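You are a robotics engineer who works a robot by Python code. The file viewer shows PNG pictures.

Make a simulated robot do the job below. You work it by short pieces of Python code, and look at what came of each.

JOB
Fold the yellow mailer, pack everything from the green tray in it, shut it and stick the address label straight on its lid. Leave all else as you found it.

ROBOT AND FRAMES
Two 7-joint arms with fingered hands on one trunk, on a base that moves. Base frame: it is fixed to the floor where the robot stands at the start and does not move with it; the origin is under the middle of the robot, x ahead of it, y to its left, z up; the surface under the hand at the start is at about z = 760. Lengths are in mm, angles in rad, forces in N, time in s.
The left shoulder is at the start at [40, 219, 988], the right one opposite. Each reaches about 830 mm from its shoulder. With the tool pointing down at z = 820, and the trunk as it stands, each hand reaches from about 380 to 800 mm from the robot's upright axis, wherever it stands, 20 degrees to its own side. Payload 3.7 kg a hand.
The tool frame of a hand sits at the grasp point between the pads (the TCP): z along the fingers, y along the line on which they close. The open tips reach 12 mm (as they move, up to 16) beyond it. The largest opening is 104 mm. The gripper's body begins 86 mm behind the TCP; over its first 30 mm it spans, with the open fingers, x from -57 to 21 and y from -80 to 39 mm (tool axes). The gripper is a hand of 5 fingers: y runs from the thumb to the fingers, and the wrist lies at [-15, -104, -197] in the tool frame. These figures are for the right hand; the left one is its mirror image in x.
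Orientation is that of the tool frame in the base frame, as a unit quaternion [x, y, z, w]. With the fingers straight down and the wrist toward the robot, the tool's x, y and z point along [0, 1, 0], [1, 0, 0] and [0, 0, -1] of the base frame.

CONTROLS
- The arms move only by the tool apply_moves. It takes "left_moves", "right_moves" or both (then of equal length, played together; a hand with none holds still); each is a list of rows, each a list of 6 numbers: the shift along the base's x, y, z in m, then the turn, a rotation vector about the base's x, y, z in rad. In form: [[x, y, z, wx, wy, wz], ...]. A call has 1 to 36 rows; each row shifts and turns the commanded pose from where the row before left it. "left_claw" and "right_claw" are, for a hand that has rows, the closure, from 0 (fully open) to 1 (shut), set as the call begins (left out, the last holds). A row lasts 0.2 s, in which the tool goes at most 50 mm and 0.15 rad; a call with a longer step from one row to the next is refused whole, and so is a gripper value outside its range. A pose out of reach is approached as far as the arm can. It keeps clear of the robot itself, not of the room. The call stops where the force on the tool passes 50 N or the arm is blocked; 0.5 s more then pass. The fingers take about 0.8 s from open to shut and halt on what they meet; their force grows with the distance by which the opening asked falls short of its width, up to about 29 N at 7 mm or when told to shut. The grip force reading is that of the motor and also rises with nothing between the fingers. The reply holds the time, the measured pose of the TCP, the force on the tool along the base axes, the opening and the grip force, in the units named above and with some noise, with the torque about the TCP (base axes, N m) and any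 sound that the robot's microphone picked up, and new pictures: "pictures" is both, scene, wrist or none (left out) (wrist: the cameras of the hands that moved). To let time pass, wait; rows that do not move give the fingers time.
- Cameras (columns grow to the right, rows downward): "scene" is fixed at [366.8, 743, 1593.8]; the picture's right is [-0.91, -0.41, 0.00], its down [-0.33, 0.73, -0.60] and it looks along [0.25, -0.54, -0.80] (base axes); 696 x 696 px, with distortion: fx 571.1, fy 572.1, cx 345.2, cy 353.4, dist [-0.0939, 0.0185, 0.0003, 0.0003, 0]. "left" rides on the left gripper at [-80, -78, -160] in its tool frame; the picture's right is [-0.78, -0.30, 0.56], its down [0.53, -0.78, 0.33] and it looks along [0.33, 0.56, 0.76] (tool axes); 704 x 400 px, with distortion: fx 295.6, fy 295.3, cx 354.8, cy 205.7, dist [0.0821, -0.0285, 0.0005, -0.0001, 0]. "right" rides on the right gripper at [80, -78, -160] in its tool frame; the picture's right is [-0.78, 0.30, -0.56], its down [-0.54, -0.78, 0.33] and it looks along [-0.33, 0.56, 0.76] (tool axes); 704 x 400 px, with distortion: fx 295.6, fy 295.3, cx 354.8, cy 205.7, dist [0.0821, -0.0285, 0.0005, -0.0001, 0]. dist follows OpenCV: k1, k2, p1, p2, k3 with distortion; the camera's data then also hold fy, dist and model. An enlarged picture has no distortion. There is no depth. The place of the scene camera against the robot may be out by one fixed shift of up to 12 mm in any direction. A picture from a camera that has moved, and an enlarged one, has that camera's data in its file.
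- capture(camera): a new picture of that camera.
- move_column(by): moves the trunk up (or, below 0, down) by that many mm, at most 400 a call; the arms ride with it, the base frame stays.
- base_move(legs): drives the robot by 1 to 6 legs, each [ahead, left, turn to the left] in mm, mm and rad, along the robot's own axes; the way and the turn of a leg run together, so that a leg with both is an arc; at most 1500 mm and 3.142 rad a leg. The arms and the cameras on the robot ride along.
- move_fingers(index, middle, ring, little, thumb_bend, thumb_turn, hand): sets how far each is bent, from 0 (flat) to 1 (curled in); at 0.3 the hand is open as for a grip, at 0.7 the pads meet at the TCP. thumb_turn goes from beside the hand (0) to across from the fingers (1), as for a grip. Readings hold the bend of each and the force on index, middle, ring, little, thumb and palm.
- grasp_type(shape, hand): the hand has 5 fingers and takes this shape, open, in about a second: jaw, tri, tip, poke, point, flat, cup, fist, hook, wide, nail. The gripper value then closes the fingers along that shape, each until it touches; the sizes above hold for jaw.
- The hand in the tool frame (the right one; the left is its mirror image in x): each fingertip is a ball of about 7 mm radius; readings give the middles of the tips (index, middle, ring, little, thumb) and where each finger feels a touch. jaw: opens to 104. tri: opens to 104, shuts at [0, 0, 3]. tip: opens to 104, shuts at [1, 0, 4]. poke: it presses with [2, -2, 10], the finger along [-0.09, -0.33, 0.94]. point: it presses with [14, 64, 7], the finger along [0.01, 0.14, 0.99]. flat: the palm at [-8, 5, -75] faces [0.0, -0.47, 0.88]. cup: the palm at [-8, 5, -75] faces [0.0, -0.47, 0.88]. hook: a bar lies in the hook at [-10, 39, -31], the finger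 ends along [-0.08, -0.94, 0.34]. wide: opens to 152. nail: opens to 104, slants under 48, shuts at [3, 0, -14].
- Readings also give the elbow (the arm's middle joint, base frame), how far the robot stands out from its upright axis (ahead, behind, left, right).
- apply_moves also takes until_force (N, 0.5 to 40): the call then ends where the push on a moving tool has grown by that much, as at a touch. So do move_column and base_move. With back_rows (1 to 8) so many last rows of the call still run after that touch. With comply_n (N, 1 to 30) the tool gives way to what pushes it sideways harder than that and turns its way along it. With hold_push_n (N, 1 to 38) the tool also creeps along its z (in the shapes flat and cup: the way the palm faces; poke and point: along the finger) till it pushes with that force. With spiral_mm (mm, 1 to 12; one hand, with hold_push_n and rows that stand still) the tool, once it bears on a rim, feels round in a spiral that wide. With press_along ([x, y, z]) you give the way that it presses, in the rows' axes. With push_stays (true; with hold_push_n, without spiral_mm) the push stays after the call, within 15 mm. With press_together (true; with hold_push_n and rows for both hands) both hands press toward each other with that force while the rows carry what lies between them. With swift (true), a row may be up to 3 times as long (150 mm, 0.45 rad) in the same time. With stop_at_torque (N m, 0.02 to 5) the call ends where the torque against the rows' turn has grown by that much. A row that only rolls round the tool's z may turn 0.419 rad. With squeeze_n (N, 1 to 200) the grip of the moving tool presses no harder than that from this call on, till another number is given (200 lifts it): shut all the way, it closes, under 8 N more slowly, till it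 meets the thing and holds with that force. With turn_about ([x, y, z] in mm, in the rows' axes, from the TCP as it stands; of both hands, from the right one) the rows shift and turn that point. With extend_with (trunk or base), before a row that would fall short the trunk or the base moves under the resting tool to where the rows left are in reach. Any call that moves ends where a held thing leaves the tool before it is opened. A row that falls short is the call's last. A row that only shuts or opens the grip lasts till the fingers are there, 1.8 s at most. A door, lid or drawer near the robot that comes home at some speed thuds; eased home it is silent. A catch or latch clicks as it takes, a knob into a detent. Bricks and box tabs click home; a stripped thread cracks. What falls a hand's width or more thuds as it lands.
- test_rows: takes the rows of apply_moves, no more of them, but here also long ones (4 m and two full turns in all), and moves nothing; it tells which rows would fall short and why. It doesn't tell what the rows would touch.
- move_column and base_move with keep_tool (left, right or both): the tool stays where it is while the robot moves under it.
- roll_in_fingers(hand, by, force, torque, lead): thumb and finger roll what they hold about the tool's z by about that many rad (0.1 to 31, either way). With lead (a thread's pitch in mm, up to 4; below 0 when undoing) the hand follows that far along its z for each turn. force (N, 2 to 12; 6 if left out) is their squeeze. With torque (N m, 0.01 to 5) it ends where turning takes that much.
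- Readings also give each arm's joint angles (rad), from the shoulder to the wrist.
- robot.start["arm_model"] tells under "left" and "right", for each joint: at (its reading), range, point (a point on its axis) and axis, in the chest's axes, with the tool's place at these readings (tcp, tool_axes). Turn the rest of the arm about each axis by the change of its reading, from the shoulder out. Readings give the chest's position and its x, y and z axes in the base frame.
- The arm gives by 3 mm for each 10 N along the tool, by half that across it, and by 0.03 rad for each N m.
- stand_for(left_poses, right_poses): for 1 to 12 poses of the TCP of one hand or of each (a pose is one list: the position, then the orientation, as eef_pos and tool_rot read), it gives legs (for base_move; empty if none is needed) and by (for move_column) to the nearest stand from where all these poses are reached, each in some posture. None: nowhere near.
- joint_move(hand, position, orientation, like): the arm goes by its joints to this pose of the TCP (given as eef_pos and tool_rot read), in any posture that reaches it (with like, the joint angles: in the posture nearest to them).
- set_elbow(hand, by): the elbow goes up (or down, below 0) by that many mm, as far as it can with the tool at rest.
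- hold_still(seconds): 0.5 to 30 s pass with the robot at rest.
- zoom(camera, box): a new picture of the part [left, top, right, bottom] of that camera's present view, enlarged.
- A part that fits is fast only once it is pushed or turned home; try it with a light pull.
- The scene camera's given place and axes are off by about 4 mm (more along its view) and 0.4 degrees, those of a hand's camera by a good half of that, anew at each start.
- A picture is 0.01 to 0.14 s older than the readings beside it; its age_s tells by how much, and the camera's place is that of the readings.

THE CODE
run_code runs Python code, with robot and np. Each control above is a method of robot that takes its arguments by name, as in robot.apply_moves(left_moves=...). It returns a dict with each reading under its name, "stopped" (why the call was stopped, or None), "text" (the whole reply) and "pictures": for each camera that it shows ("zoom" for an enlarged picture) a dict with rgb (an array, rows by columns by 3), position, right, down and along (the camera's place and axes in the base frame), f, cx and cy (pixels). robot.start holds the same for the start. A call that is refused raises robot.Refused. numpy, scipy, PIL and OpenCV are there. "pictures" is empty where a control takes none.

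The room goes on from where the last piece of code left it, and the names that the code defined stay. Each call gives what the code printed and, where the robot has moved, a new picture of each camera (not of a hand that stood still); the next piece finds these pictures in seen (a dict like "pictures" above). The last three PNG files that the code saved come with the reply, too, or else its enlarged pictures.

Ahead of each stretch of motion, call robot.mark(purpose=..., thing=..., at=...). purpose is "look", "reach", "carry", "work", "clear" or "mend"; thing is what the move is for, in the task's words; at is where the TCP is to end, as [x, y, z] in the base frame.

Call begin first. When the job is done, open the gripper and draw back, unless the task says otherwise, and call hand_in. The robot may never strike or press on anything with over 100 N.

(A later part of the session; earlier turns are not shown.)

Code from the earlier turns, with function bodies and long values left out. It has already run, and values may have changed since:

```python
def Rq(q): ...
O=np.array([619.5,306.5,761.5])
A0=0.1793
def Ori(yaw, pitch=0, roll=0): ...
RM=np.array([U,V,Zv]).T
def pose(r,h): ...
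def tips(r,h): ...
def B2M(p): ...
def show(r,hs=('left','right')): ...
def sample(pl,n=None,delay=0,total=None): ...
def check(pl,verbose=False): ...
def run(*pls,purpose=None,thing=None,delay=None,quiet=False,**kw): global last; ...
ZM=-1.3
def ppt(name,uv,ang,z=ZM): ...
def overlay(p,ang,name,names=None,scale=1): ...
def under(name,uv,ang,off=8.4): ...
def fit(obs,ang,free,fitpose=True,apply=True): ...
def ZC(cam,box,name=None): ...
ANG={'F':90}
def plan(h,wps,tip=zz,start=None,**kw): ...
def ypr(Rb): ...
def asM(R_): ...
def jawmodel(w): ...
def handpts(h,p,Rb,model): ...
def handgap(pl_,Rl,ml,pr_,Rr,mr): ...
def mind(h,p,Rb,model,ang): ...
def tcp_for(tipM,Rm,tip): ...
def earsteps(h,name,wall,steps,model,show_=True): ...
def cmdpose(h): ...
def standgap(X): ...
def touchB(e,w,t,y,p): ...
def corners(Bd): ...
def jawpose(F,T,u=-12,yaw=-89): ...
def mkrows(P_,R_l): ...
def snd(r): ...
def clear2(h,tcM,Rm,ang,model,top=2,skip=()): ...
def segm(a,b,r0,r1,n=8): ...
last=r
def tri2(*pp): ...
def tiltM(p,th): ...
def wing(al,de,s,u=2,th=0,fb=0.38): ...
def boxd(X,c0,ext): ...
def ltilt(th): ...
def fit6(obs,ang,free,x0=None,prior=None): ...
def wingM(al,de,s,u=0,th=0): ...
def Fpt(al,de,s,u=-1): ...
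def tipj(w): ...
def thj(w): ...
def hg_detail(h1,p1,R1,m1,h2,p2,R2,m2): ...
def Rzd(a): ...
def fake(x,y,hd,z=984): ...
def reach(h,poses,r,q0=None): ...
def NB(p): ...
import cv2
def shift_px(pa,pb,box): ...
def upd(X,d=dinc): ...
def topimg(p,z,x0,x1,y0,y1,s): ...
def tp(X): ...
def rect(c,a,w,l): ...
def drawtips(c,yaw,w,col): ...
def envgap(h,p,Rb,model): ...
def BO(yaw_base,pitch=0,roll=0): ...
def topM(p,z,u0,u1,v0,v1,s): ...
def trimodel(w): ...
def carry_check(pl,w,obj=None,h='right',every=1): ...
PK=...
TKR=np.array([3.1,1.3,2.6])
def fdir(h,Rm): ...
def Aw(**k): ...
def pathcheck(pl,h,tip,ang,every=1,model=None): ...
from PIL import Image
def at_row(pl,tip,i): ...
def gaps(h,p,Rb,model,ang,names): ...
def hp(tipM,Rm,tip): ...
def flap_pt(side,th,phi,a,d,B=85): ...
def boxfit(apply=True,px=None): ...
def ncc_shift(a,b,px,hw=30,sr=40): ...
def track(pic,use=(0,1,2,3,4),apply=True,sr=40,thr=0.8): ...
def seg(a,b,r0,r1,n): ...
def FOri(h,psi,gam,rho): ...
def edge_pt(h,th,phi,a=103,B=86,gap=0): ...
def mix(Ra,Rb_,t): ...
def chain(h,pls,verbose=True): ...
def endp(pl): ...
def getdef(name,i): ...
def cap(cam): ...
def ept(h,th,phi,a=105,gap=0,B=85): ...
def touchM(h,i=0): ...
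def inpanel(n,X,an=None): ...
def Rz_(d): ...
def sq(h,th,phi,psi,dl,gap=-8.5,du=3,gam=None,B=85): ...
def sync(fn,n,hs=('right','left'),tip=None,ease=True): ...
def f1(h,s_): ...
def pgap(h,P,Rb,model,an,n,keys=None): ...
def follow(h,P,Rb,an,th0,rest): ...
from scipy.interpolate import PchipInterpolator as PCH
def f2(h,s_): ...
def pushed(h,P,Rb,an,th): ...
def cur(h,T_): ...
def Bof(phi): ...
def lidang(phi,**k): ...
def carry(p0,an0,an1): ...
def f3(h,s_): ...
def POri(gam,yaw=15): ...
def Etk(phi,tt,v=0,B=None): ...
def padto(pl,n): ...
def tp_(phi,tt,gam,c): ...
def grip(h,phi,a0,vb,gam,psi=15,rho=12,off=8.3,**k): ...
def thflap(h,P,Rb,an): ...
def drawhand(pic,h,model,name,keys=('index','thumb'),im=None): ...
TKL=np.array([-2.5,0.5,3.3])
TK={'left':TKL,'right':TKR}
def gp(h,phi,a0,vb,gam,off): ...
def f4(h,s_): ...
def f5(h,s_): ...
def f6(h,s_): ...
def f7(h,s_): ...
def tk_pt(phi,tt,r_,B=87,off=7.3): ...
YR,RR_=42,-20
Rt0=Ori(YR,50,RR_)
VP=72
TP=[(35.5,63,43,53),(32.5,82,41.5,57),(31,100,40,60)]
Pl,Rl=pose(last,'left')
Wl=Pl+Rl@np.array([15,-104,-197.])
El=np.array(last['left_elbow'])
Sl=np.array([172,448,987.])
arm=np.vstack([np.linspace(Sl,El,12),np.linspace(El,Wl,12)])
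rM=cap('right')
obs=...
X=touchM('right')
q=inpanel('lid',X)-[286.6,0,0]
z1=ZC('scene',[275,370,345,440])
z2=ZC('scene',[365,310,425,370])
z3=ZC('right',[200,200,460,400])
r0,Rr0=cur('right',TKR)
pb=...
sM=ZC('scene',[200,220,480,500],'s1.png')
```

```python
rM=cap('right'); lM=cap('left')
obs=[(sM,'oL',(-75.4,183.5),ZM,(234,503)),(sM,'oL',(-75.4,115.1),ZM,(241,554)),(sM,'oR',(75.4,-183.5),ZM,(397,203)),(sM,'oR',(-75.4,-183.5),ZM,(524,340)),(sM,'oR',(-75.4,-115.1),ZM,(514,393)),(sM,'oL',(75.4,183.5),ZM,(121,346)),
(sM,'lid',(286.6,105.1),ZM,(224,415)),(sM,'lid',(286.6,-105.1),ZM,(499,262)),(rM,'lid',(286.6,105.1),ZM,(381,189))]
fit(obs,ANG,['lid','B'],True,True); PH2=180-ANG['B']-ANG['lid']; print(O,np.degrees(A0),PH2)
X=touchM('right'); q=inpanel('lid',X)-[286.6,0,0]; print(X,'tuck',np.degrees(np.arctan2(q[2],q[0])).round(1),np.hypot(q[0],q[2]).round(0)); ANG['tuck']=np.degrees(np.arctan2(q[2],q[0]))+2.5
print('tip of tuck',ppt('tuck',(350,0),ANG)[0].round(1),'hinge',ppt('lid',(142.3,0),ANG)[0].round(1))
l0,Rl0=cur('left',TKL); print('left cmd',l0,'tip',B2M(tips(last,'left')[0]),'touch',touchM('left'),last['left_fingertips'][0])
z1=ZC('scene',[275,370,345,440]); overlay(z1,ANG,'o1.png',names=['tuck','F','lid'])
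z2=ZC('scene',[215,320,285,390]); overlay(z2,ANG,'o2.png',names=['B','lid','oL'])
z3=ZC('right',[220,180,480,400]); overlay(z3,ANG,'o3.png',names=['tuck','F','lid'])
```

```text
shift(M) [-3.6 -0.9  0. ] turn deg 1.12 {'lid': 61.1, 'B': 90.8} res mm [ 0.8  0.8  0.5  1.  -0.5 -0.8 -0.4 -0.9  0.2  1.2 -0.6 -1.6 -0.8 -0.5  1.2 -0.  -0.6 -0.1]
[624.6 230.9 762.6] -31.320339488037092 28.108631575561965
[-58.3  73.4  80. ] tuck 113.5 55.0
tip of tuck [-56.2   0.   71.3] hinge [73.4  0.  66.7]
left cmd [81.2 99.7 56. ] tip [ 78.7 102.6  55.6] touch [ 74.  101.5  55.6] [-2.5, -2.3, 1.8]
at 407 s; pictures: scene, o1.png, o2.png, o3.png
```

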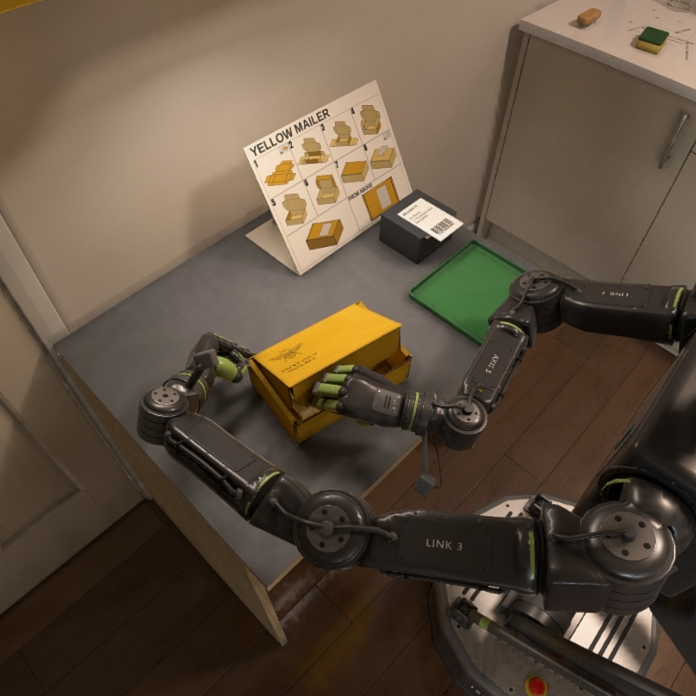

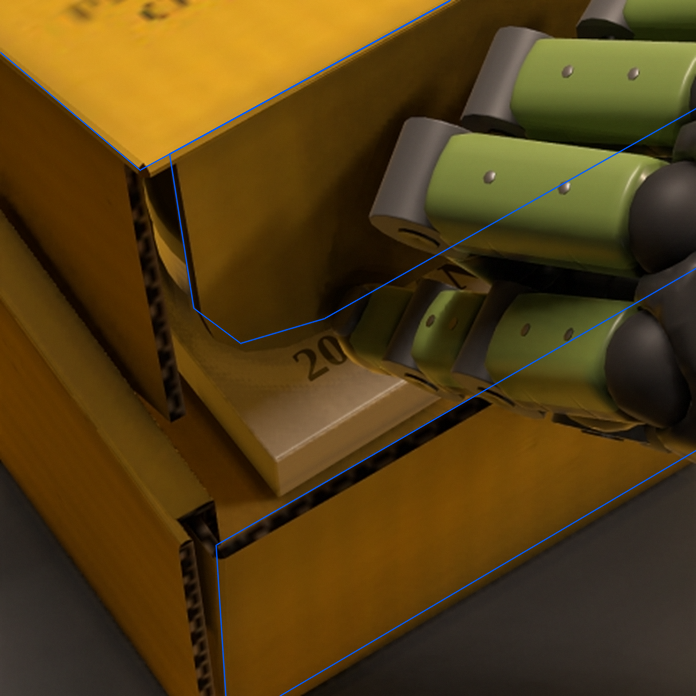

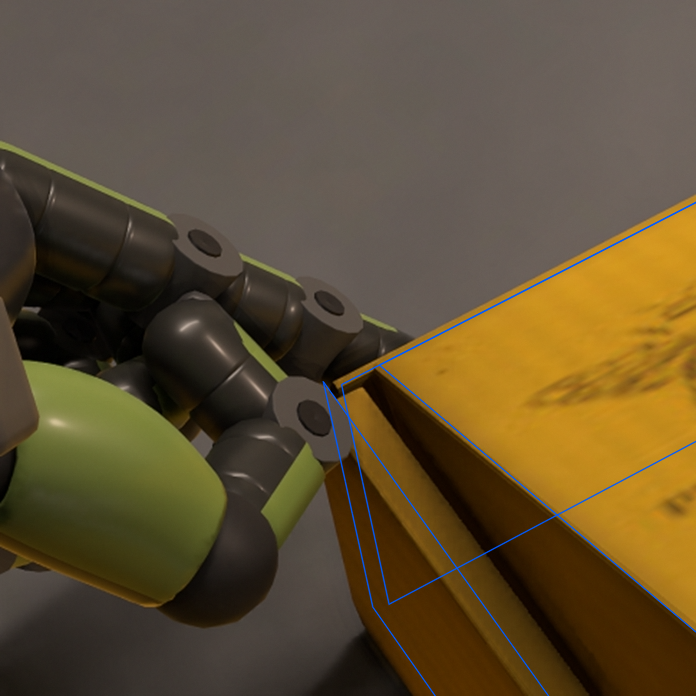

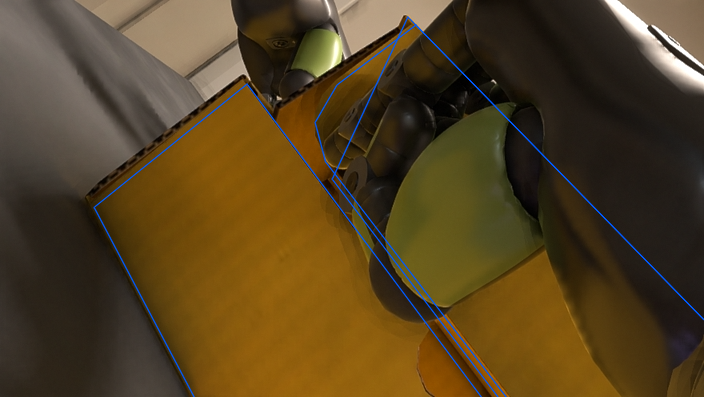

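```python
def lp(phi,a,v,off): an=Aw(B=90.8,lid=180-90.8-phi); return under('lid',(142.3+a,v),an,off),an
RL1=FOri('left',36,20,42); RL2=FOri('left',30,24,42)
wp=[((80,99,66),Rl0,30),((75.5,97.5,72.5),mix(Rl0,RL1,0.5),30),(lp(28,13,96,5)[0],RL1,35),(lp(23,36,95,6)[0],mix(RL1,RL2,0.5),40),(lp(16,64,94,6)[0],RL2,40)]
pa=plan('left',wp,tip=TKL,spline=True); check(pa)
for P,R_ in zip(*sample(pa)):
    Rb=R_.as_matrix(); X=B2M(P+Rb@TKL); phi=min(28,np.degrees(np.arctan2(X[2]-66.7,73.4-X[0])-np.arcsin(min(1,3/np.hypot(X[2]-66.7,73.4-X[0]))))) if X[0]<62 else 28
    print(X,round(phi),gaps('left',P,Rb,PK,Aw(B=90.8,lid=89.2-phi),['lid','dL','oL','bL','B']),hg_detail('left',P,Rb,PK,'right',*pose(last,'right'),PK)[0])
```

```text
left rows 12 margin 0.51 err 0.0 elbow z 904
every row is in reach
left fingertips at the last pose, as now bent (base frame): [[683.0, 306.0, 854.0], [705.0, 342.0, 882.0], [712.0, 358.0, 877.0], [719.0, 370.0, 874.0], [697.0, 330.0, 887.0]]
[81.2 99.7 56. ] 28 index/B 0 thumb/oL 4 thumb/bL 4 index/lid 4 110.8
[81.  99.5 61.7] 28 index/B -0 index/lid 1 index/dL 4 index/bL 5 110.7
[79.5 98.8 67.2] 28 index/B -1 index/lid -1 index/dL 3 index/bL 5 109.7
[76.3 97.7 71.8] 28 index/lid -1 index/B -1 index/dL 2 index/bL 5 107.1
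[70.9 96.7 75. ] 28 index/lid -1 index/B 1 index/dL 3 index/bL 6 102.7
[64.6 96.  77.1] 28 index/lid -2 index/dL 3 index/B 6 index/bL 8 97.8
[57.5 95.6 79.9] 28 index/lid -3 index/dL 3 thumb/dL 9 thumb/lid 9 92.3
[50.6 95.3 83. ] 28 index/lid -3 index/dL 3 thumb/dL 9 thumb/lid 9 87.5
[43.5 95.  86. ] 28 index/lid -4 index/dL 3 thumb/dL 8 thumb/lid 8 83.0
[36.2 94.8 88. ] 26 index/lid -4 index/dL 3 thumb/dL 8 thumb/lid 8 78.6
[28.6 94.5 89.2] 23 index/lid -4 index/dL 3 thumb/lid 9 thumb/dL 9 74.1
[21.  94.3 89.8] 21 index/lid -4 index/dL 3 thumb/dL 10 thumb/lid 10 68.4
[13.5 94.  90.1] 19 index/lid -4 index/dL 4 thumb/dL 10 thumb/lid 10 62.7
at 407 s; pictures: scene
```

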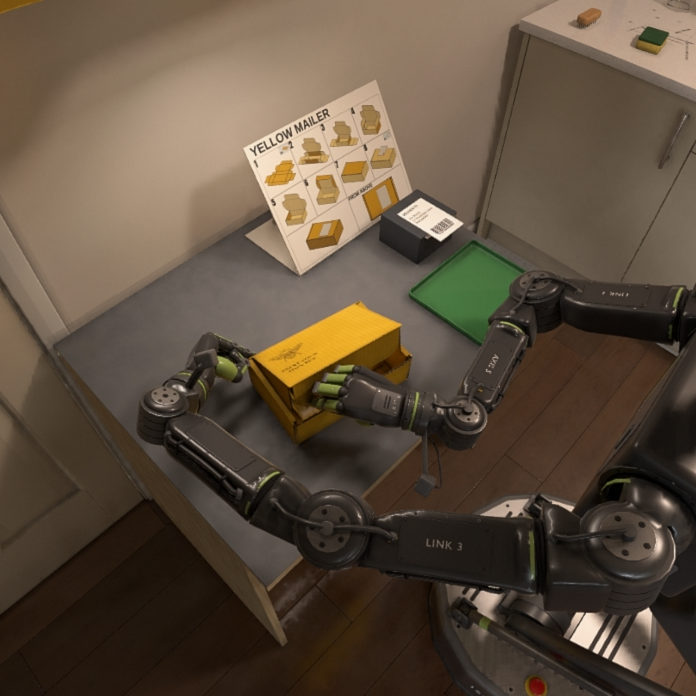

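```python
r0,Rr0=cur('right',TKR); print(r0)
pb=plan('right',[(r0+[-4,0,1],Rr0,10)],tip=TKR)
r=run(pa,pb,purpose='work',thing='press the lid down over the tuck flap',delay={'right':7})
print(last.get('right_touch'),last.get('left_touch'))
sM=ZC('scene',[200,220,480,500],'s1.png')
```

```text
[-67.4  75.3  80.3]
t 410.5 stopped None
left tcpM [15.1 98.7 95. ] F(M) [7.7 1.2 5.6] w 0.0 ff [10.0, 0.0, 0.1, 0.0, 0.0, 0.0] q [1.347, 0.962, -1.201, 1.276, 2.114, -1.021, 0.049] idxM [16.2 95.5 93.6]
right tcpM [-74.   69.5  83.2] F(M) [-4.2 -2.9  0.5] w 0.3 ff [0.0, 0.1, 5.2, 0.0, 0.1, 0.0] q [1.173, -0.106, -1.623, 1.656, -0.471, -1.281, 1.215] idxM [-72.6  71.6  81.1]
>> left joints allow a turn about the tool's z of: [1.047, -2.094]
>> right joints allow a turn about the tool's z of: [0.698, -1.571]
[None, None, [-32.7, 25.8, -28.6], None, None] [[0.1, -1.5, 6.3], None, None, None, None]
at 410 s; pictures: scene, right, left, s1.png
```

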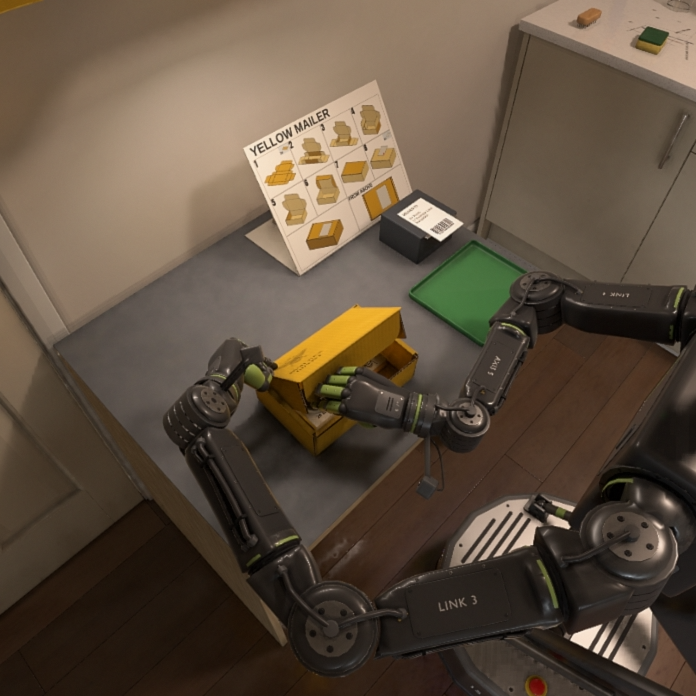

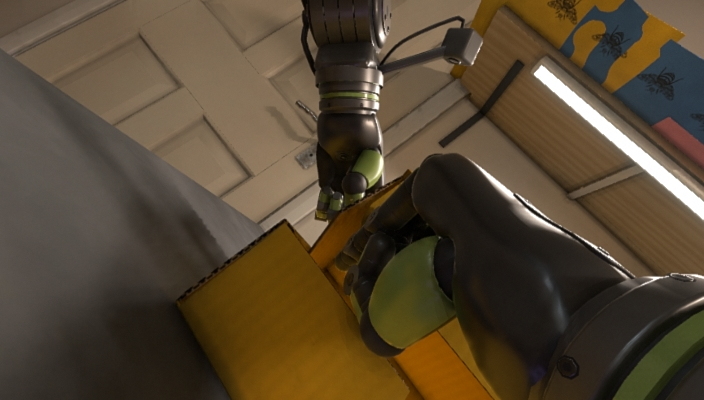

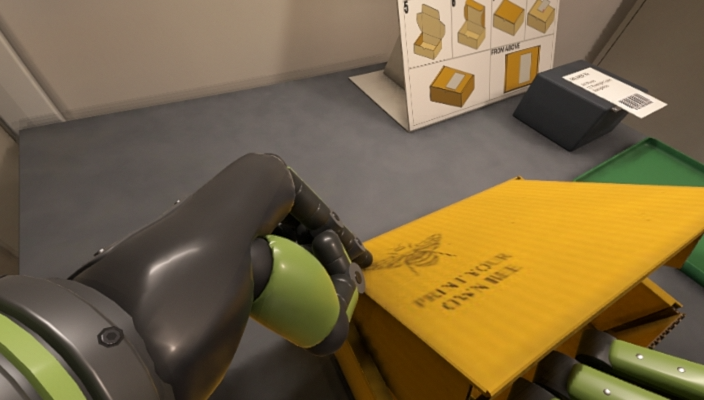

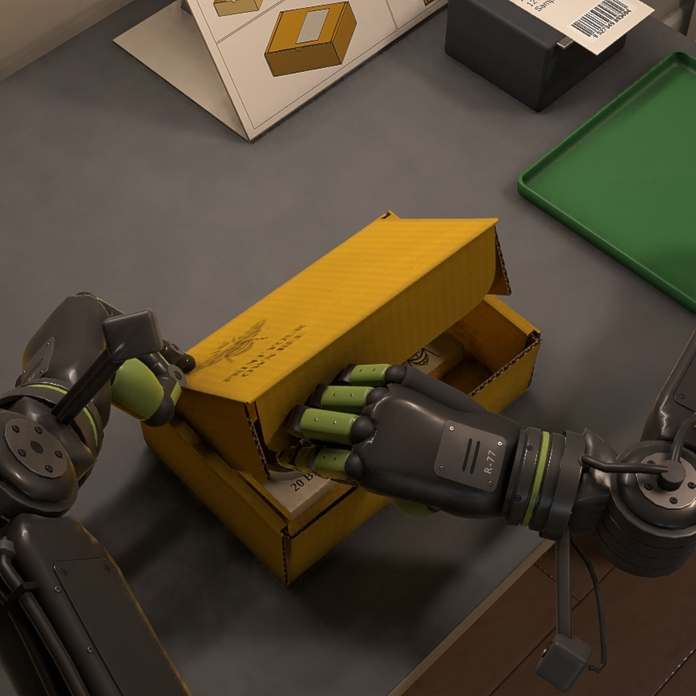

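```python
rM=cap('right'); lM=cap('left')
obs=[(sM,'oL',(-75.4,183.5),ZM,(283,534)),(sM,'oL',(-75.4,115.1),ZM,(287,586)),(sM,'oR',(75.4,-183.5),ZM,(390,213)),(sM,'oR',(-75.4,-183.5),ZM,(539,335)),(sM,'oR',(-75.4,-115.1),ZM,(529,388)),(sM,'oL',(75.4,115.1),ZM,(145,440)),
(sM,'lid',(286.6,105.1),ZM,(247,404)),(sM,'lid',(286.6,-105.1),ZM,(498,219)),(lM,'lid',(286.6,105.1),ZM,(488,394)),(sM,'dR',(260,-163.4),ZM,(511,294)),(sM,'dL',(260,163.4),ZM,(269,478))]
ANG.update(lid=50)
fit(obs,ANG,['lid','B'],True,True); PH2=180-ANG['B']-ANG['lid']; print(O,np.degrees(A0),PH2)
X=touchM('right',2); q=inpanel('lid',X)-[286.6,0,0]; print(X,'tuck',np.degrees(np.arctan2(q[2],q[0])).round(1),np.hypot(q[0],q[2]).round(0)); ANG['tuck']=np.degrees(np.arctan2(q[2],q[0]))+2
print('tip of tuck',ppt('tuck',(350,0),ANG)[0].round(1),'crease',ppt('lid',(286.6,0),ANG)[0].round(1))
print('left tip',B2M(tips(last,'left')[0]),inpanel('lid',touchM('left'))-[142.3,0,0],'cmd',cur('left',TKL)[0]); print('right tips',[B2M(x).round(0) for x in tips(last,'right')],ypr(pose(last,'right')[1])); show(last)
print(mind('right',*pose(last,'right'),PK,ANG),'|',mind('left',*pose(last,'left'),PK,ANG))
overlay(sM,ANG,'ov.png',names=['lid','tuck','dR','dL','B','F','oL','oR'])
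z3=ZC('right',[220,140,520,400]); overlay(z3,ANG,'o3.png',names=['tuck','F','lid'])
overlay(lM,ANG,'ol.png',scale=2,names=['lid','tuck','dL','dR','F'])
```

```text
shift(M) [-19.6  -1.6   0. ] turn deg 8.07 {'lid': 48.6, 'B': 90.9} res mm [ 0.1  0.4 -0.  -0.7 -1.2 -1.2 -0.3 -0.7 -0.3  1.6  1.9  0.5 -0.8 -0.4  0.5  0.4 -0.1 -0.1  0.1  0.1  0.   0.2]
[607.  239.8 762.6] -23.252415487568943 40.51998387008996
[-43.1  57.4 129.3] tuck 118.5 32.0
tip of tuck [-47.5   0.   98. ] crease [-36.4   0.  160.4]
left tip [49.1 91.1 93.6] [35.7 90.6 -0.5] cmd [46.3 89.8 90.3]
right tips [array([-42.,  80.,  81.]), array([-79.,  56., 107.]), array([-78.,  37., 116.]), array([-78.,  25., 119.]), array([-81.,  69.,  98.])] [ 32.3  57.8 -20.3]
t 410.5 stopped None
left tcpM [48.5 94.4 95. ] F(M) [7.8 0.1 5.6] w 0.0 ff [10.0, 0.0, 0.1, 0.0, 0.0, 0.0] q [1.347, 0.962, -1.201, 1.276, 2.114, -1.021, 0.049] idxM [49.1 91.1 93.6]
right tcpM [-43.8  78.1  83.2] F(M) [-4.6 -2.3  0.5] w 0.3 ff [0.0, 0.1, 5.2, 0.0, 0.1, 0.0] q [1.173, -0.106, -1.623, 1.656, -0.471, -1.281, 1.215] idxM [-42.1  80.   81.1]
>> left joints allow a turn about the tool's z of: [1.047, -2.094]
>> right joints allow a turn about the tool's z of: [0.698, -1.571]
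index/tuck 0 thumb/F 0 index/dL 15 | index/lid -2 thumb/dL 4 index/bL 25
at 410 s; pictures: scene, ov.png, o3.png, ol.png
```

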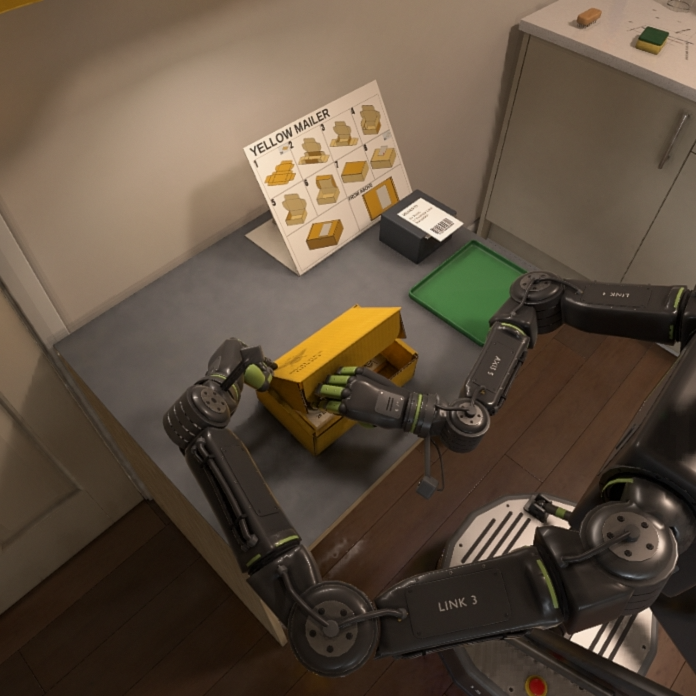

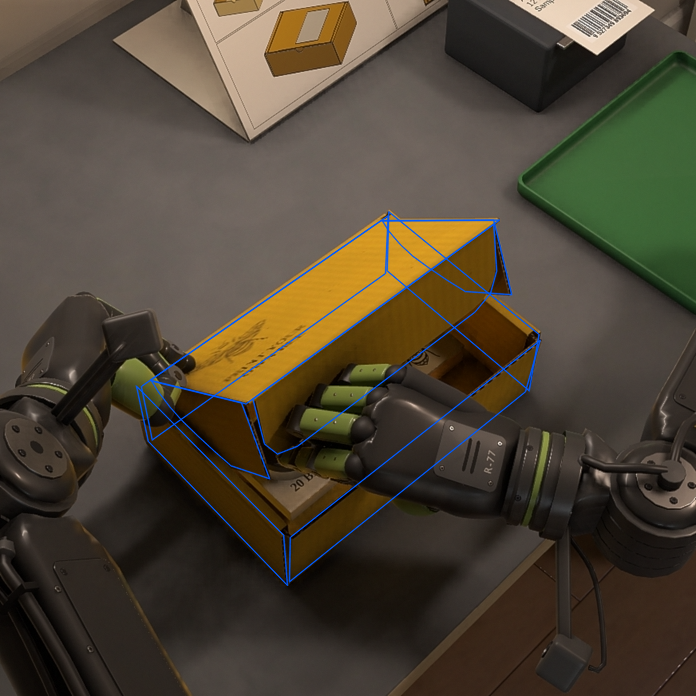

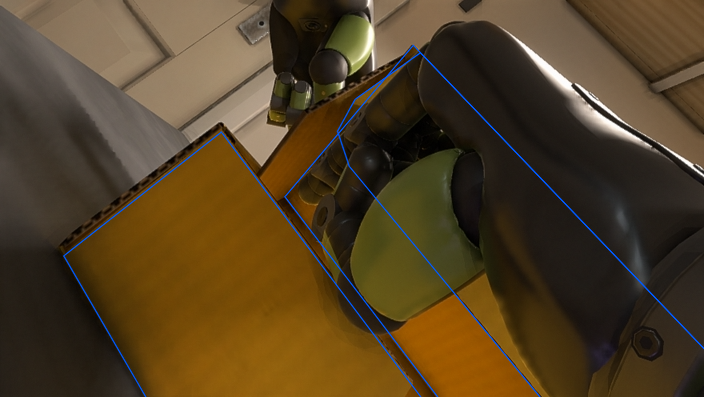

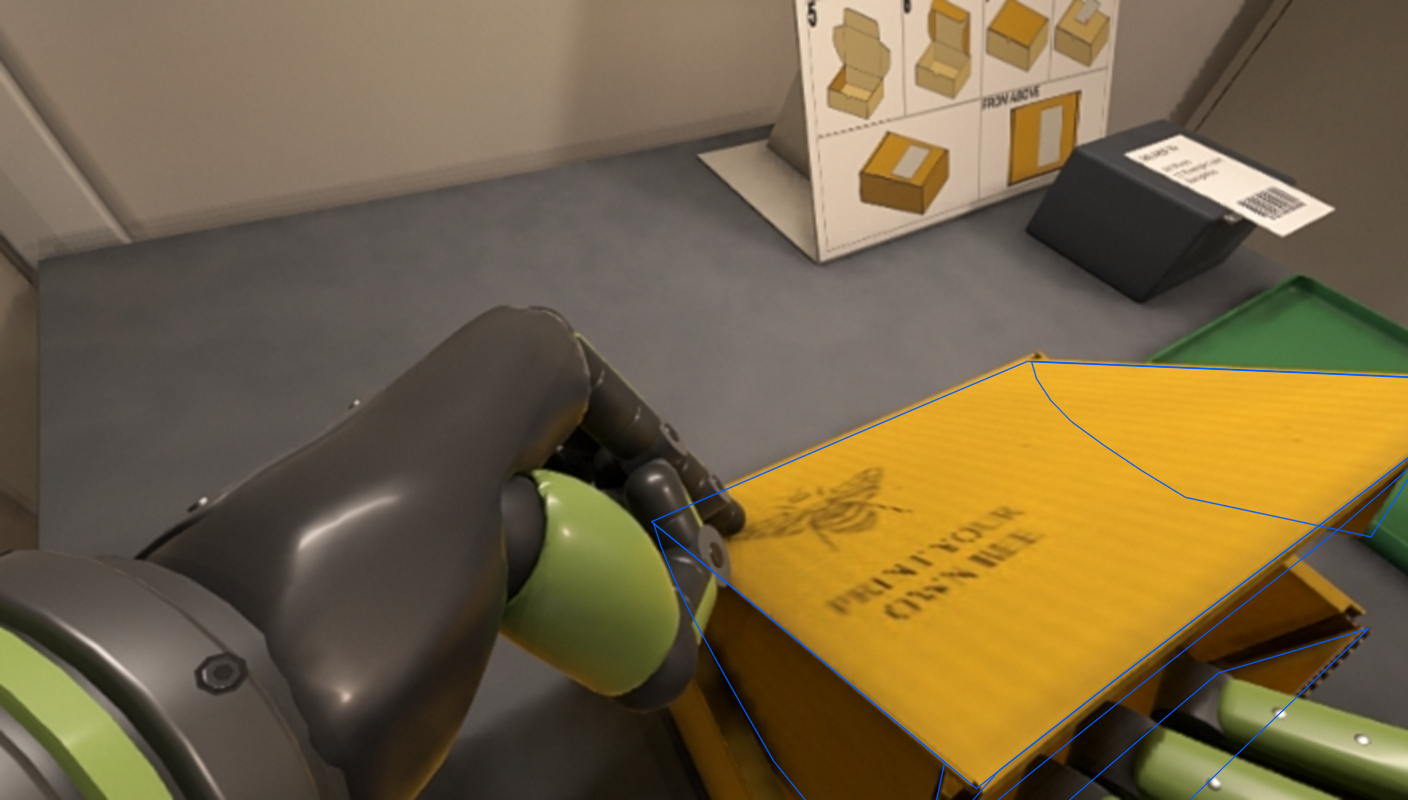

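```python
r0,Rr0=cur('right',TKR); l0,Rl0=cur('left',TKL); print(r0,l0,ypr(RM@Rl0))
YR,RR_=36,-20; Rt0=Ori(YR,54,RR_); RL3=FOri('left',34,24,42)
cR=PCH([0,0.2,0.45,0.65,1],np.array([r0,r0+[-20,-2,5],[-103,72,98],[-124,68,112],[-112,66,132]]))
cL=PCH([0,0.15,0.32,0.6,0.7,1],np.array([l0,l0+[0.5,0,1],lp(43,45,91,11)[0],lp(44,78,91,10)[0],lp(41,79,91,7)[0],lp(29,78,91,5.5)[0]]))
def f8(h,s_): return (cR(s_),mix(Rr0,Rt0,s_)) if h=='right' else (cL(s_),mix(Rl0,RL3,min(1,s_/0.6)))
pb,pa=sync(f8,13,tip=TK,ease=False); check(pb); check(pa)
for (P,R_),(P2,R2),s_ in zip(zip(*sample(pb)),zip(*sample(pa)),np.linspace(0,1,14)):
    phi=np.interp(s_,[0.7,1],[41,30]); an=Aw(B=90.8,lid=89.2-phi); Rb=R_.as_matrix()
    tt=next((t_ for t_ in range(120,60,-1) if pgap('right',P,Rb,PK,{**an,'tuck':t_-1},'tuck')<-1),61) if s_<0.5 else 61; an['tuck']=tt
    print(B2M(P+Rb@TKR).round(0),tt,gaps('right',P,Rb,PK,an,['tuck','lid','F','dL'])[:40],envgap('right',P,Rb,PK)[:9],'|',B2M(P2+R2.as_matrix()@TKL).round(0),gaps('left',P2,R2.as_matrix(),PK,an,['lid','dL','oL'])[:38])
for phi in (17,0):
    p,an=lp(phi,78,91,6); print(phi,gaps('left',*hp(p,RL3,TKL),PK,an,['lid','oL','bL']))
```

```text
[-40.3  83.3  81.4] [46.3 89.8 90.3] [-14.4   3.6 -42.6]
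right start offset [0. 0. 0.] 0.0
left start offset [0. 0. 0.] 0.0
right rows 13 margin 0.24 err 0.0 elbow z 813
every row is in reach
right fingertips at the last pose, as now bent (base frame): [[530.0, 343.0, 894.0], [489.0, 333.0, 922.0], [483.0, 315.0, 931.0], [480.0, 305.0, 936.0], [490.0, 346.0, 914.0]]
left rows 13 margin 0.77 err 0.0 elbow z 928
every row is in reach
left fingertips at the last pose, as now bent (base frame): [[652.0, 321.0, 872.0], [667.0, 360.0, 901.0], [674.0, 376.0, 896.0], [679.0, 389.0, 893.0], [660.0, 347.0, 907.0]]
[-40.  83.  81.] 120 index/tuck -1 thumb/F -0 curl/tuck 0 ind table 45  | [46. 90. 90.] index/lid -7 thumb/lid 1 thumb/dL 1 in
[-47.  83.  83.] 114 index/tuck -1 thumb/F 3 curl/tuck 3 inde table 47  | [47. 90. 91.] index/lid -7 thumb/lid 1 thumb/dL 1 in
[-55.  82.  85.] 106 index/tuck -1 curl/tuck 5 thumb/F 7 inde table 50  | [47. 90. 91.] index/lid -6 thumb/dL 1 thumb/lid 1 in
[-65.  81.  87.] 88 curl/tuck -1 index/tuck -0 thumb/F 15 in table 54  | [47. 90. 96.] index/lid -2 thumb/dL 3 thumb/lid 3 in
[-78.  78.  91.] 77 curl/tuck -1 index/tuck 7 index/F 16 thu table 58  | [ 48.  91. 104.] index/lid 5 thumb/dL 8 thumb/lid 8 ind
[-93.  74.  94.] 61 curl/tuck -1 index/tuck 19 index/F 23 re table 63  | [ 46.  91. 112.] index/lid 9 thumb/dL 12 thumb/lid 12 i
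[-105.   72.   99.] 61 curl/tuck 11 index/tuck 25 index/F 33 th table 68  | [ 38.  91. 120.] index/lid 10 thumb/dL 13 thumb/lid 13 
[-115.   70.  104.] 61 curl/tuck 23 index/tuck 30 index/F 44 th table 74  | [ 30.  91. 126.] index/lid 9 thumb/dL 12 thumb/lid 12 i
[-123.   68.  110.] 61 curl/tuck 31 index/tuck 32 index/F 54 th table 81  | [ 23.  91. 128.] index/lid 6 thumb/dL 9 thumb/lid 9 ind
[-124.   68.  115.] 61 index/tuck 30 curl/tuck 34 thumb/tuck 57 table 87  | [ 19.  91. 124.] index/lid 0 thumb/dL 4 thumb/lid 4 ind
[-124.   67.  119.] 61 index/tuck 20 curl/tuck 38 thumb/tuck 49 table 93  | [ 15.  91. 121.] index/lid -1 thumb/dL 4 thumb/lid 4 in
[-122.   66.  124.] 61 index/tuck 12 thumb/tuck 42 curl/tuck 43 table 98  | [ 12.  91. 117.] index/lid -2 thumb/dL 5 thumb/lid 5 in
[-118.   66.  128.] 61 index/tuck 11 thumb/tuck 37 curl/tuck 50 table 104 | [ 10.  91. 113.] index/lid -3 thumb/dL 5 thumb/lid 5 in
[-112.   66.  132.] 61 index/tuck 17 thumb/tuck 34 index/lid 52 table 108 | [  8.  91. 109.] index/lid -3 thumb/dL 6 thumb/lid 6 in
17 index/lid -1 thumb/lid 13 index/bL 25 curl/lid 26
0 index/lid -1 index/bL 9 index/oL 15 curl/oL 16
at 410 s; pictures: scene
```

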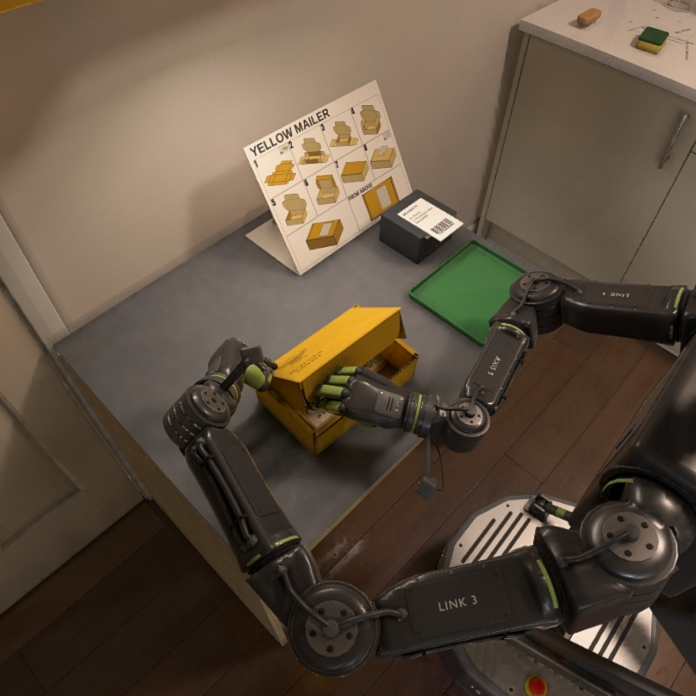

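```python
import inspect
print(ANG); print(O,np.degrees(A0)); print(VP)
```

```text
{'F': 86.04925825251581, 'eFL': 90, 'B': 90.8873289923976, 'lid': 48.59268713751244, 'eBL': 90, 'dL': 89, 'oL': 90.28498238987875, 'bL': 85, 'iL': 95, 'eFR': 85.15280464285037, 'eBR': 85.55101816101866, 'oR': 90, 'bR': 85, 'iR': 95, 'dR': 89, 'tuck': np.float64(120.47428250162336)}
[607.  239.8 762.6] -23.252415487568943
72
at 410 s; pictures: none, as the robot has not moved
```

```python
s1=ZC('scene',[200,220,480,500],'s1.png'); r1=cap('right'); l1=cap('left')
overlay(s1,ANG,'s1o.png',['lid','tuck','F','oL','oR'],1)
overlay(r1,ANG,'r1o.png',['lid','tuck','F'],1.5)
Image.fromarray(cv2.resize(l1['rgb'],None,fx=1.5,fy=1.5)).save('l1.png')
```

```text
at 410 s; pictures: s1o.png, r1o.png, l1.png
```

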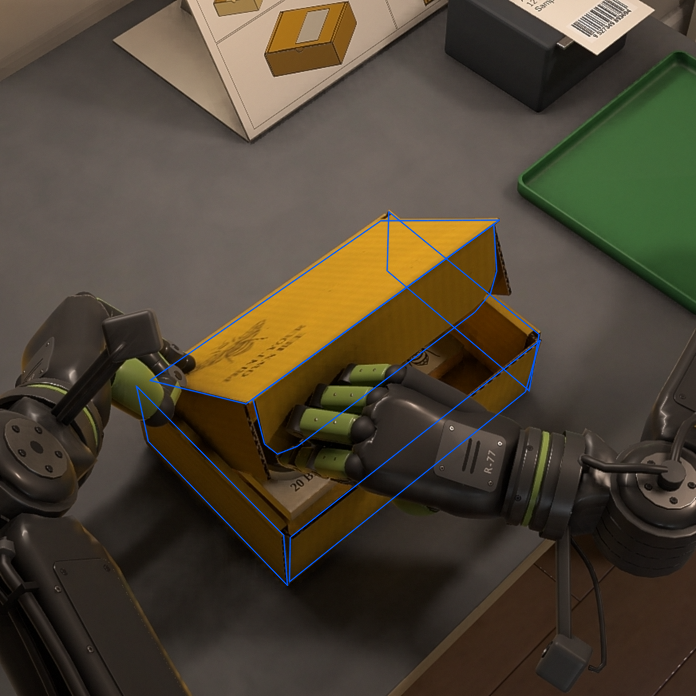

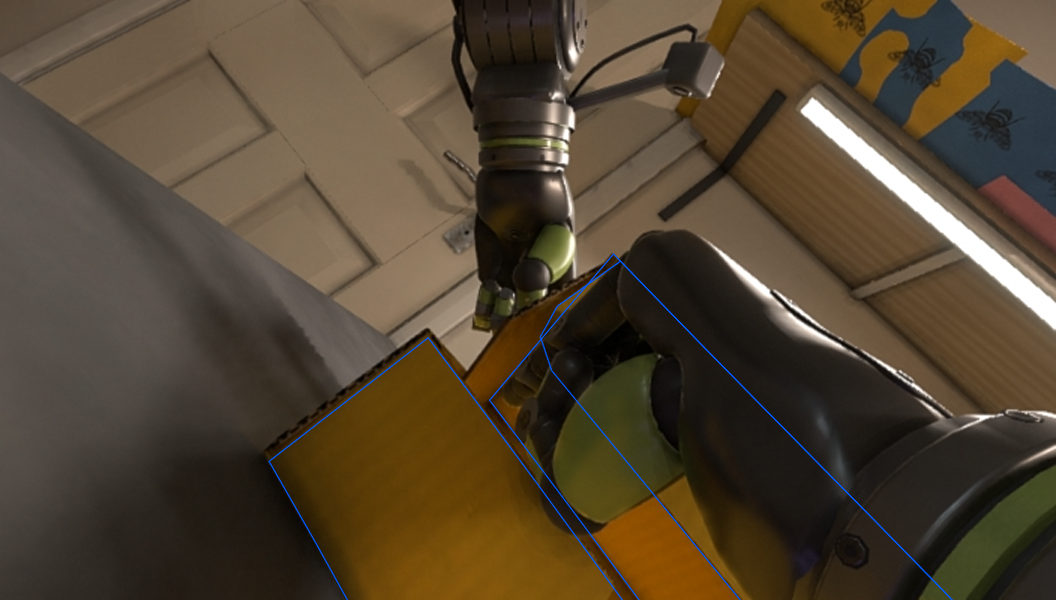

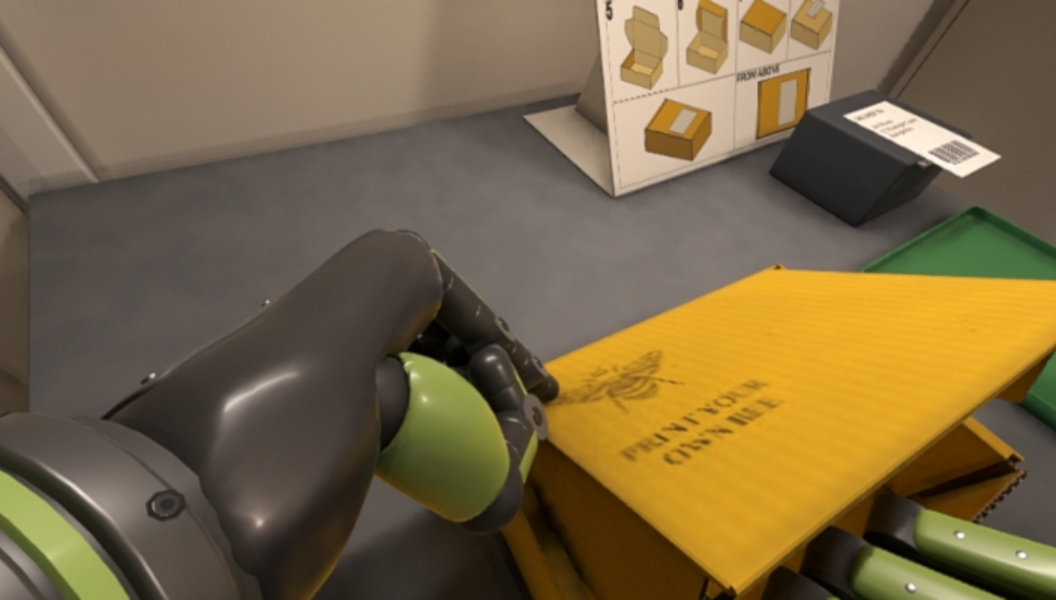

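```python
print(pb['h'],pb['n'],pa['h'],pa['n'])
for pl in (pb,pa):
    h=pl['h']; P,Rr=sample(pl)
    print(h,'cmd now',cur(h,TK[h])[0])
    for p_,R_ in zip(P,Rr):
        Rb=R_.as_matrix(); print('  ',B2M(p_+Rb@TK[h]), np.round(ypr(RM.T@Rb),0))
show(last)
```

```text
right 13 left 13
right cmd now [-40.3  83.3  81.4]
   [-40.3  83.3  81.4] [ 56.  58. -20.]
   [-46.6  83.   82.9] [ 56.  57. -20.]
   [-54.8  82.   85. ] [ 56.  57. -20.]
   [-64.6  80.7  87.5] [ 56.  57. -20.]
   [-78.2  77.8  90.7] [ 57.  56. -20.]
   [-92.8  74.3  94.4] [ 57.  56. -20.]
   [-104.5   71.7   98.7] [ 57.  56. -20.]
   [-115.2   69.8  104. ] [ 58.  56. -20.]
   [-123.    68.4  109.7] [ 58.  55. -20.]
   [-124.    67.6  114.7] [ 58.  55. -20.]
   [-123.5   67.   119.4] [ 58.  55. -20.]
   [-121.9   66.5  123.8] [ 59.  55. -20.]
   [-118.3   66.1  128.1] [ 59.  54. -20.]
   [-112.   66.  132.] [ 59.  54. -20.]
left cmd now [46.3 89.8 90.3]
   [46.3 89.8 90.3] [  9.   4. -43.]
   [46.5 89.8 90.6] [  9.   4. -43.]
   [46.8 89.8 91.4] [ 10.   3. -43.]
   [47.4 90.4 96.5] [ 11.   3. -43.]
   [ 47.9  91.  104.4] [ 11.   3. -43.]
   [ 45.5  91.  111.6] [ 12.   3. -43.]
   [ 38.3  91.  119.8] [ 12.   3. -43.]
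   [ 29.7  91.  126.1] [ 13.   3. -43.]
   [ 23.2  91.  127.9] [ 14.   3. -43.]
   [ 18.7  91.  124.2] [ 14.   3. -43.]
   [ 15.2  91.  120.7] [ 14.   3. -43.]
   [ 12.1  91.  117. ] [ 14.   3. -43.]
   [  9.6  91.  113.3] [ 14.   3. -43.]
   [  7.8  91.  109.3] [ 14.   3. -43.]
t 410.5 stopped None
left tcpM [48.5 94.4 95. ] F(M) [7.8 0.1 5.6] w 0.0 ff [10.0, 0.0, 0.1, 0.0, 0.0, 0.0] q [1.347, 0.962, -1.201, 1.276, 2.114, -1.021, 0.049] idxM [49.1 91.1 93.6]
right tcpM [-43.8  78.1  83.2] F(M) [-4.6 -2.3  0.5] w 0.3 ff [0.0, 0.1, 5.2, 0.0, 0.1, 0.0] q [1.173, -0.106, -1.623, 1.656, -0.471, -1.281, 1.215] idxM [-42.1  80.   81.1]
>> left joints allow a turn about the tool's z of: [1.047, -2.094]
>> right joints allow a turn about the tool's z of: [0.698, -1.571]
at 410 s; pictures: scene
```

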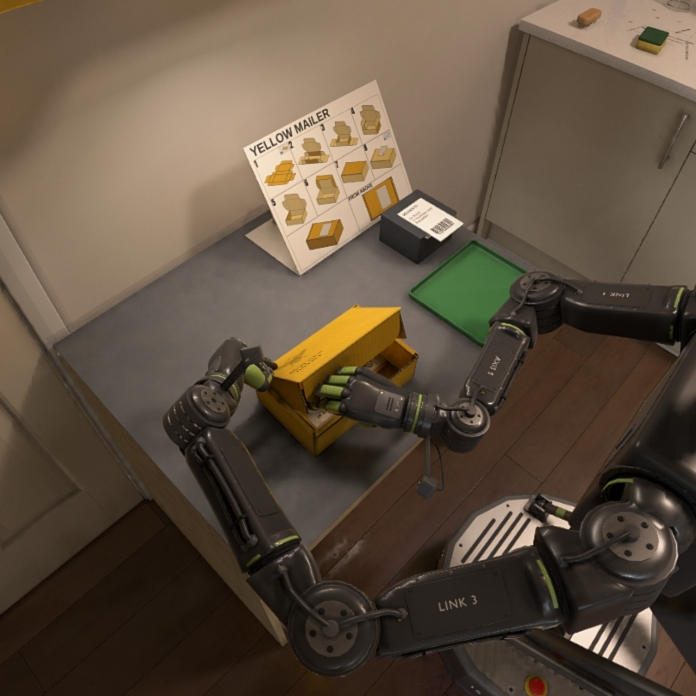

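```python
run(pb,pa,purpose='mend',thing='lid and tuck flap of the yellow mailer')
s1=ZC('scene',[200,220,480,500],'s1.png'); r1=cap('right'); l1=cap('left')
an=Aw(lid=180-90.9-30,tuck=62)
overlay(s1,an,'s1o.png',['lid','tuck','F','oL','oR'],1)
overlay(r1,an,'r1o.png',['lid','tuck','F'],1.5)
overlay(l1,an,'l1o.png',['lid','tuck','F'],1.5)
```

```text
t 413.6 stopped None
right tcpM [-113.7   61.5  133.1] F(M) [-0.1  0.1  0. ] w 0.3 ff [0.0, 0.0, 0.1, 0.0, 0.1, 0.0] q [1.21, -0.124, -1.534, 1.936, -0.312, -1.494, 1.026] idxM [-113.2   65.   131. ]
left tcpM [  8.3  95.4 111. ] F(M) [-0.  -0.4  2.2] w 0.0 ff [2.7, 0.0, 0.0, 0.1, 0.0, 0.0] q [1.34, 1.126, -1.199, 1.531, 2.058, -0.941, 0.234] idxM [  5.8  92.5 110.8]
>> left joints allow a turn about the tool's z of: [1.571, -2.269]
>> right joints allow a turn about the tool's z of: [0.698, -2.443]
at 414 s; pictures: scene, right, left, s1o.png, r1o.png, l1o.png
```

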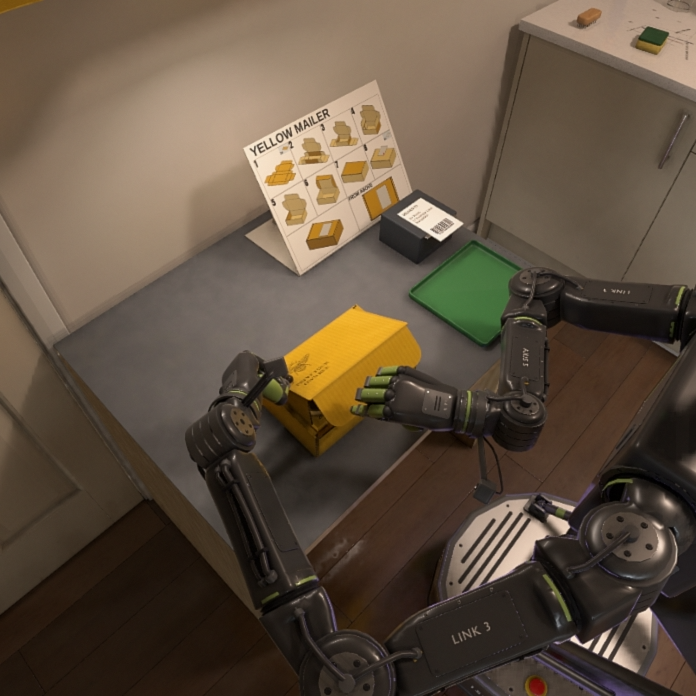

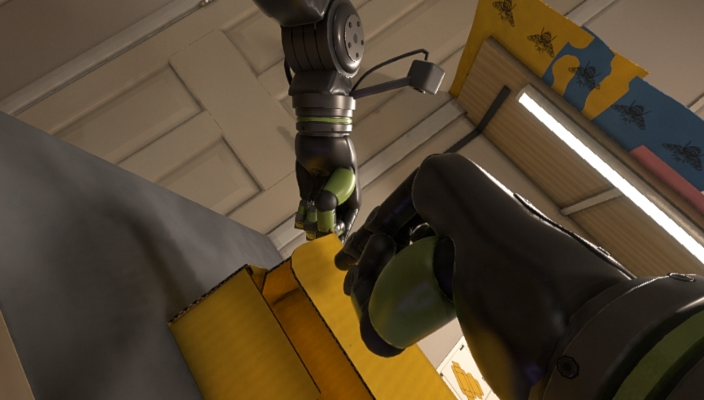

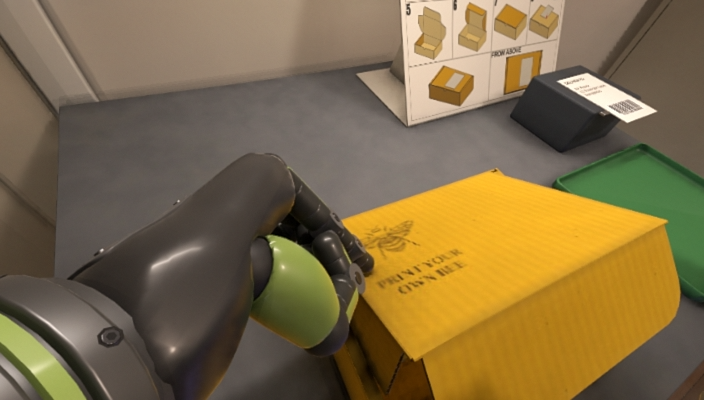

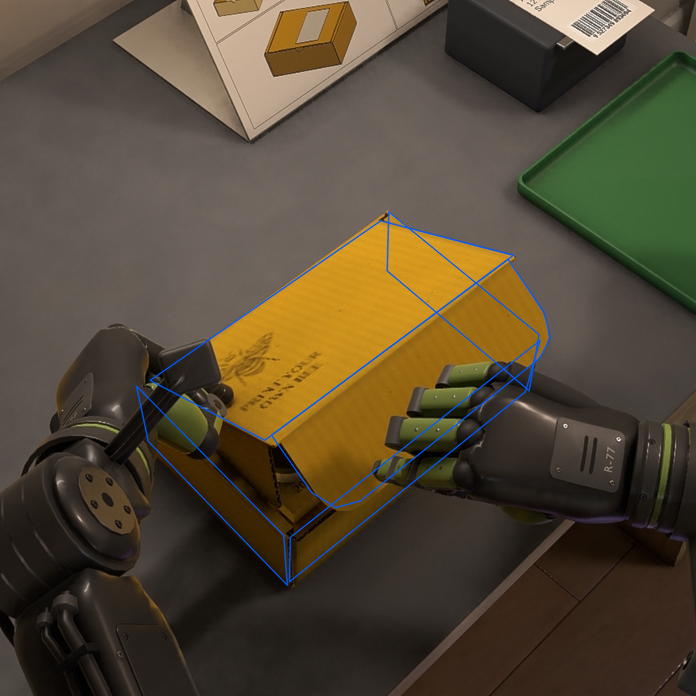

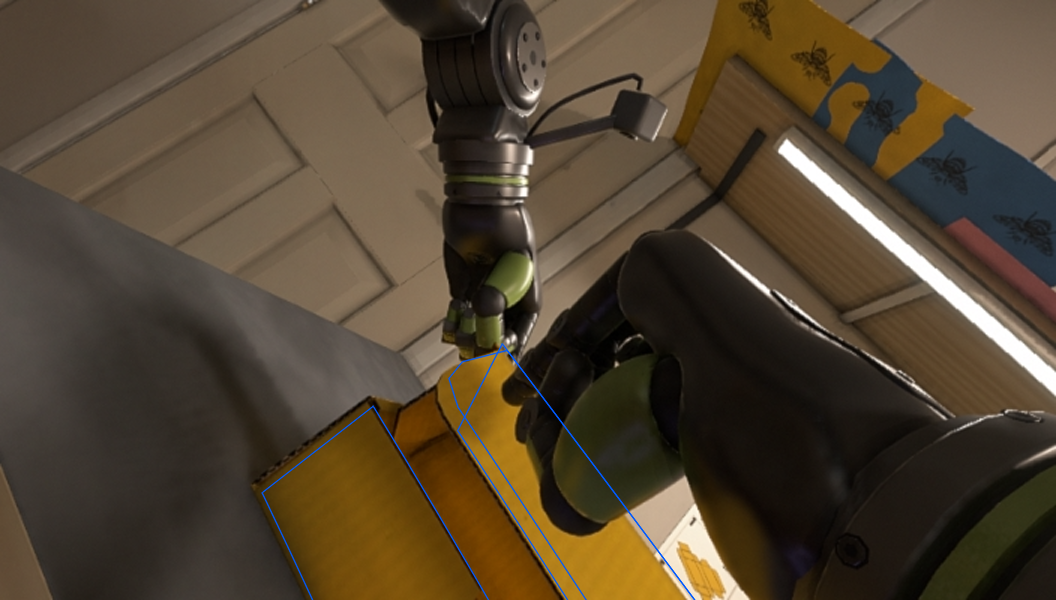

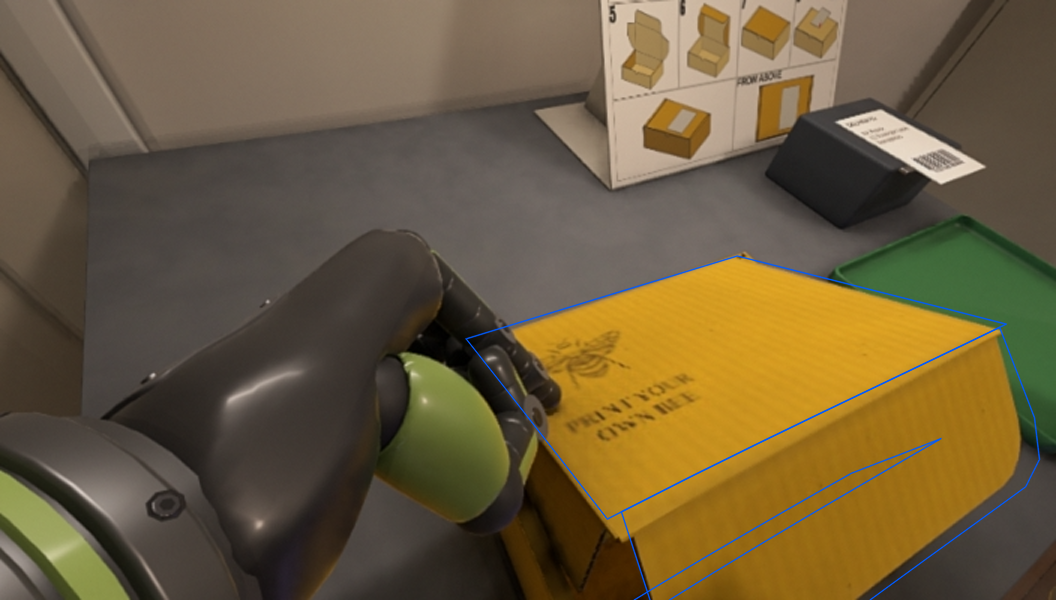

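```python
sa=ZC('scene',[250,340,370,460],'sa.png'); sb=ZC('scene',[330,290,450,410],'sb.png'); ra=ZC('right',[150,200,400,400],'ra.png')
print(sa['rgb'].shape,ra['rgb'].shape)
```

```text
(696, 696, 3) (397, 704, 3)
at 414 s; pictures: sa.png, sb.png, ra.png
```

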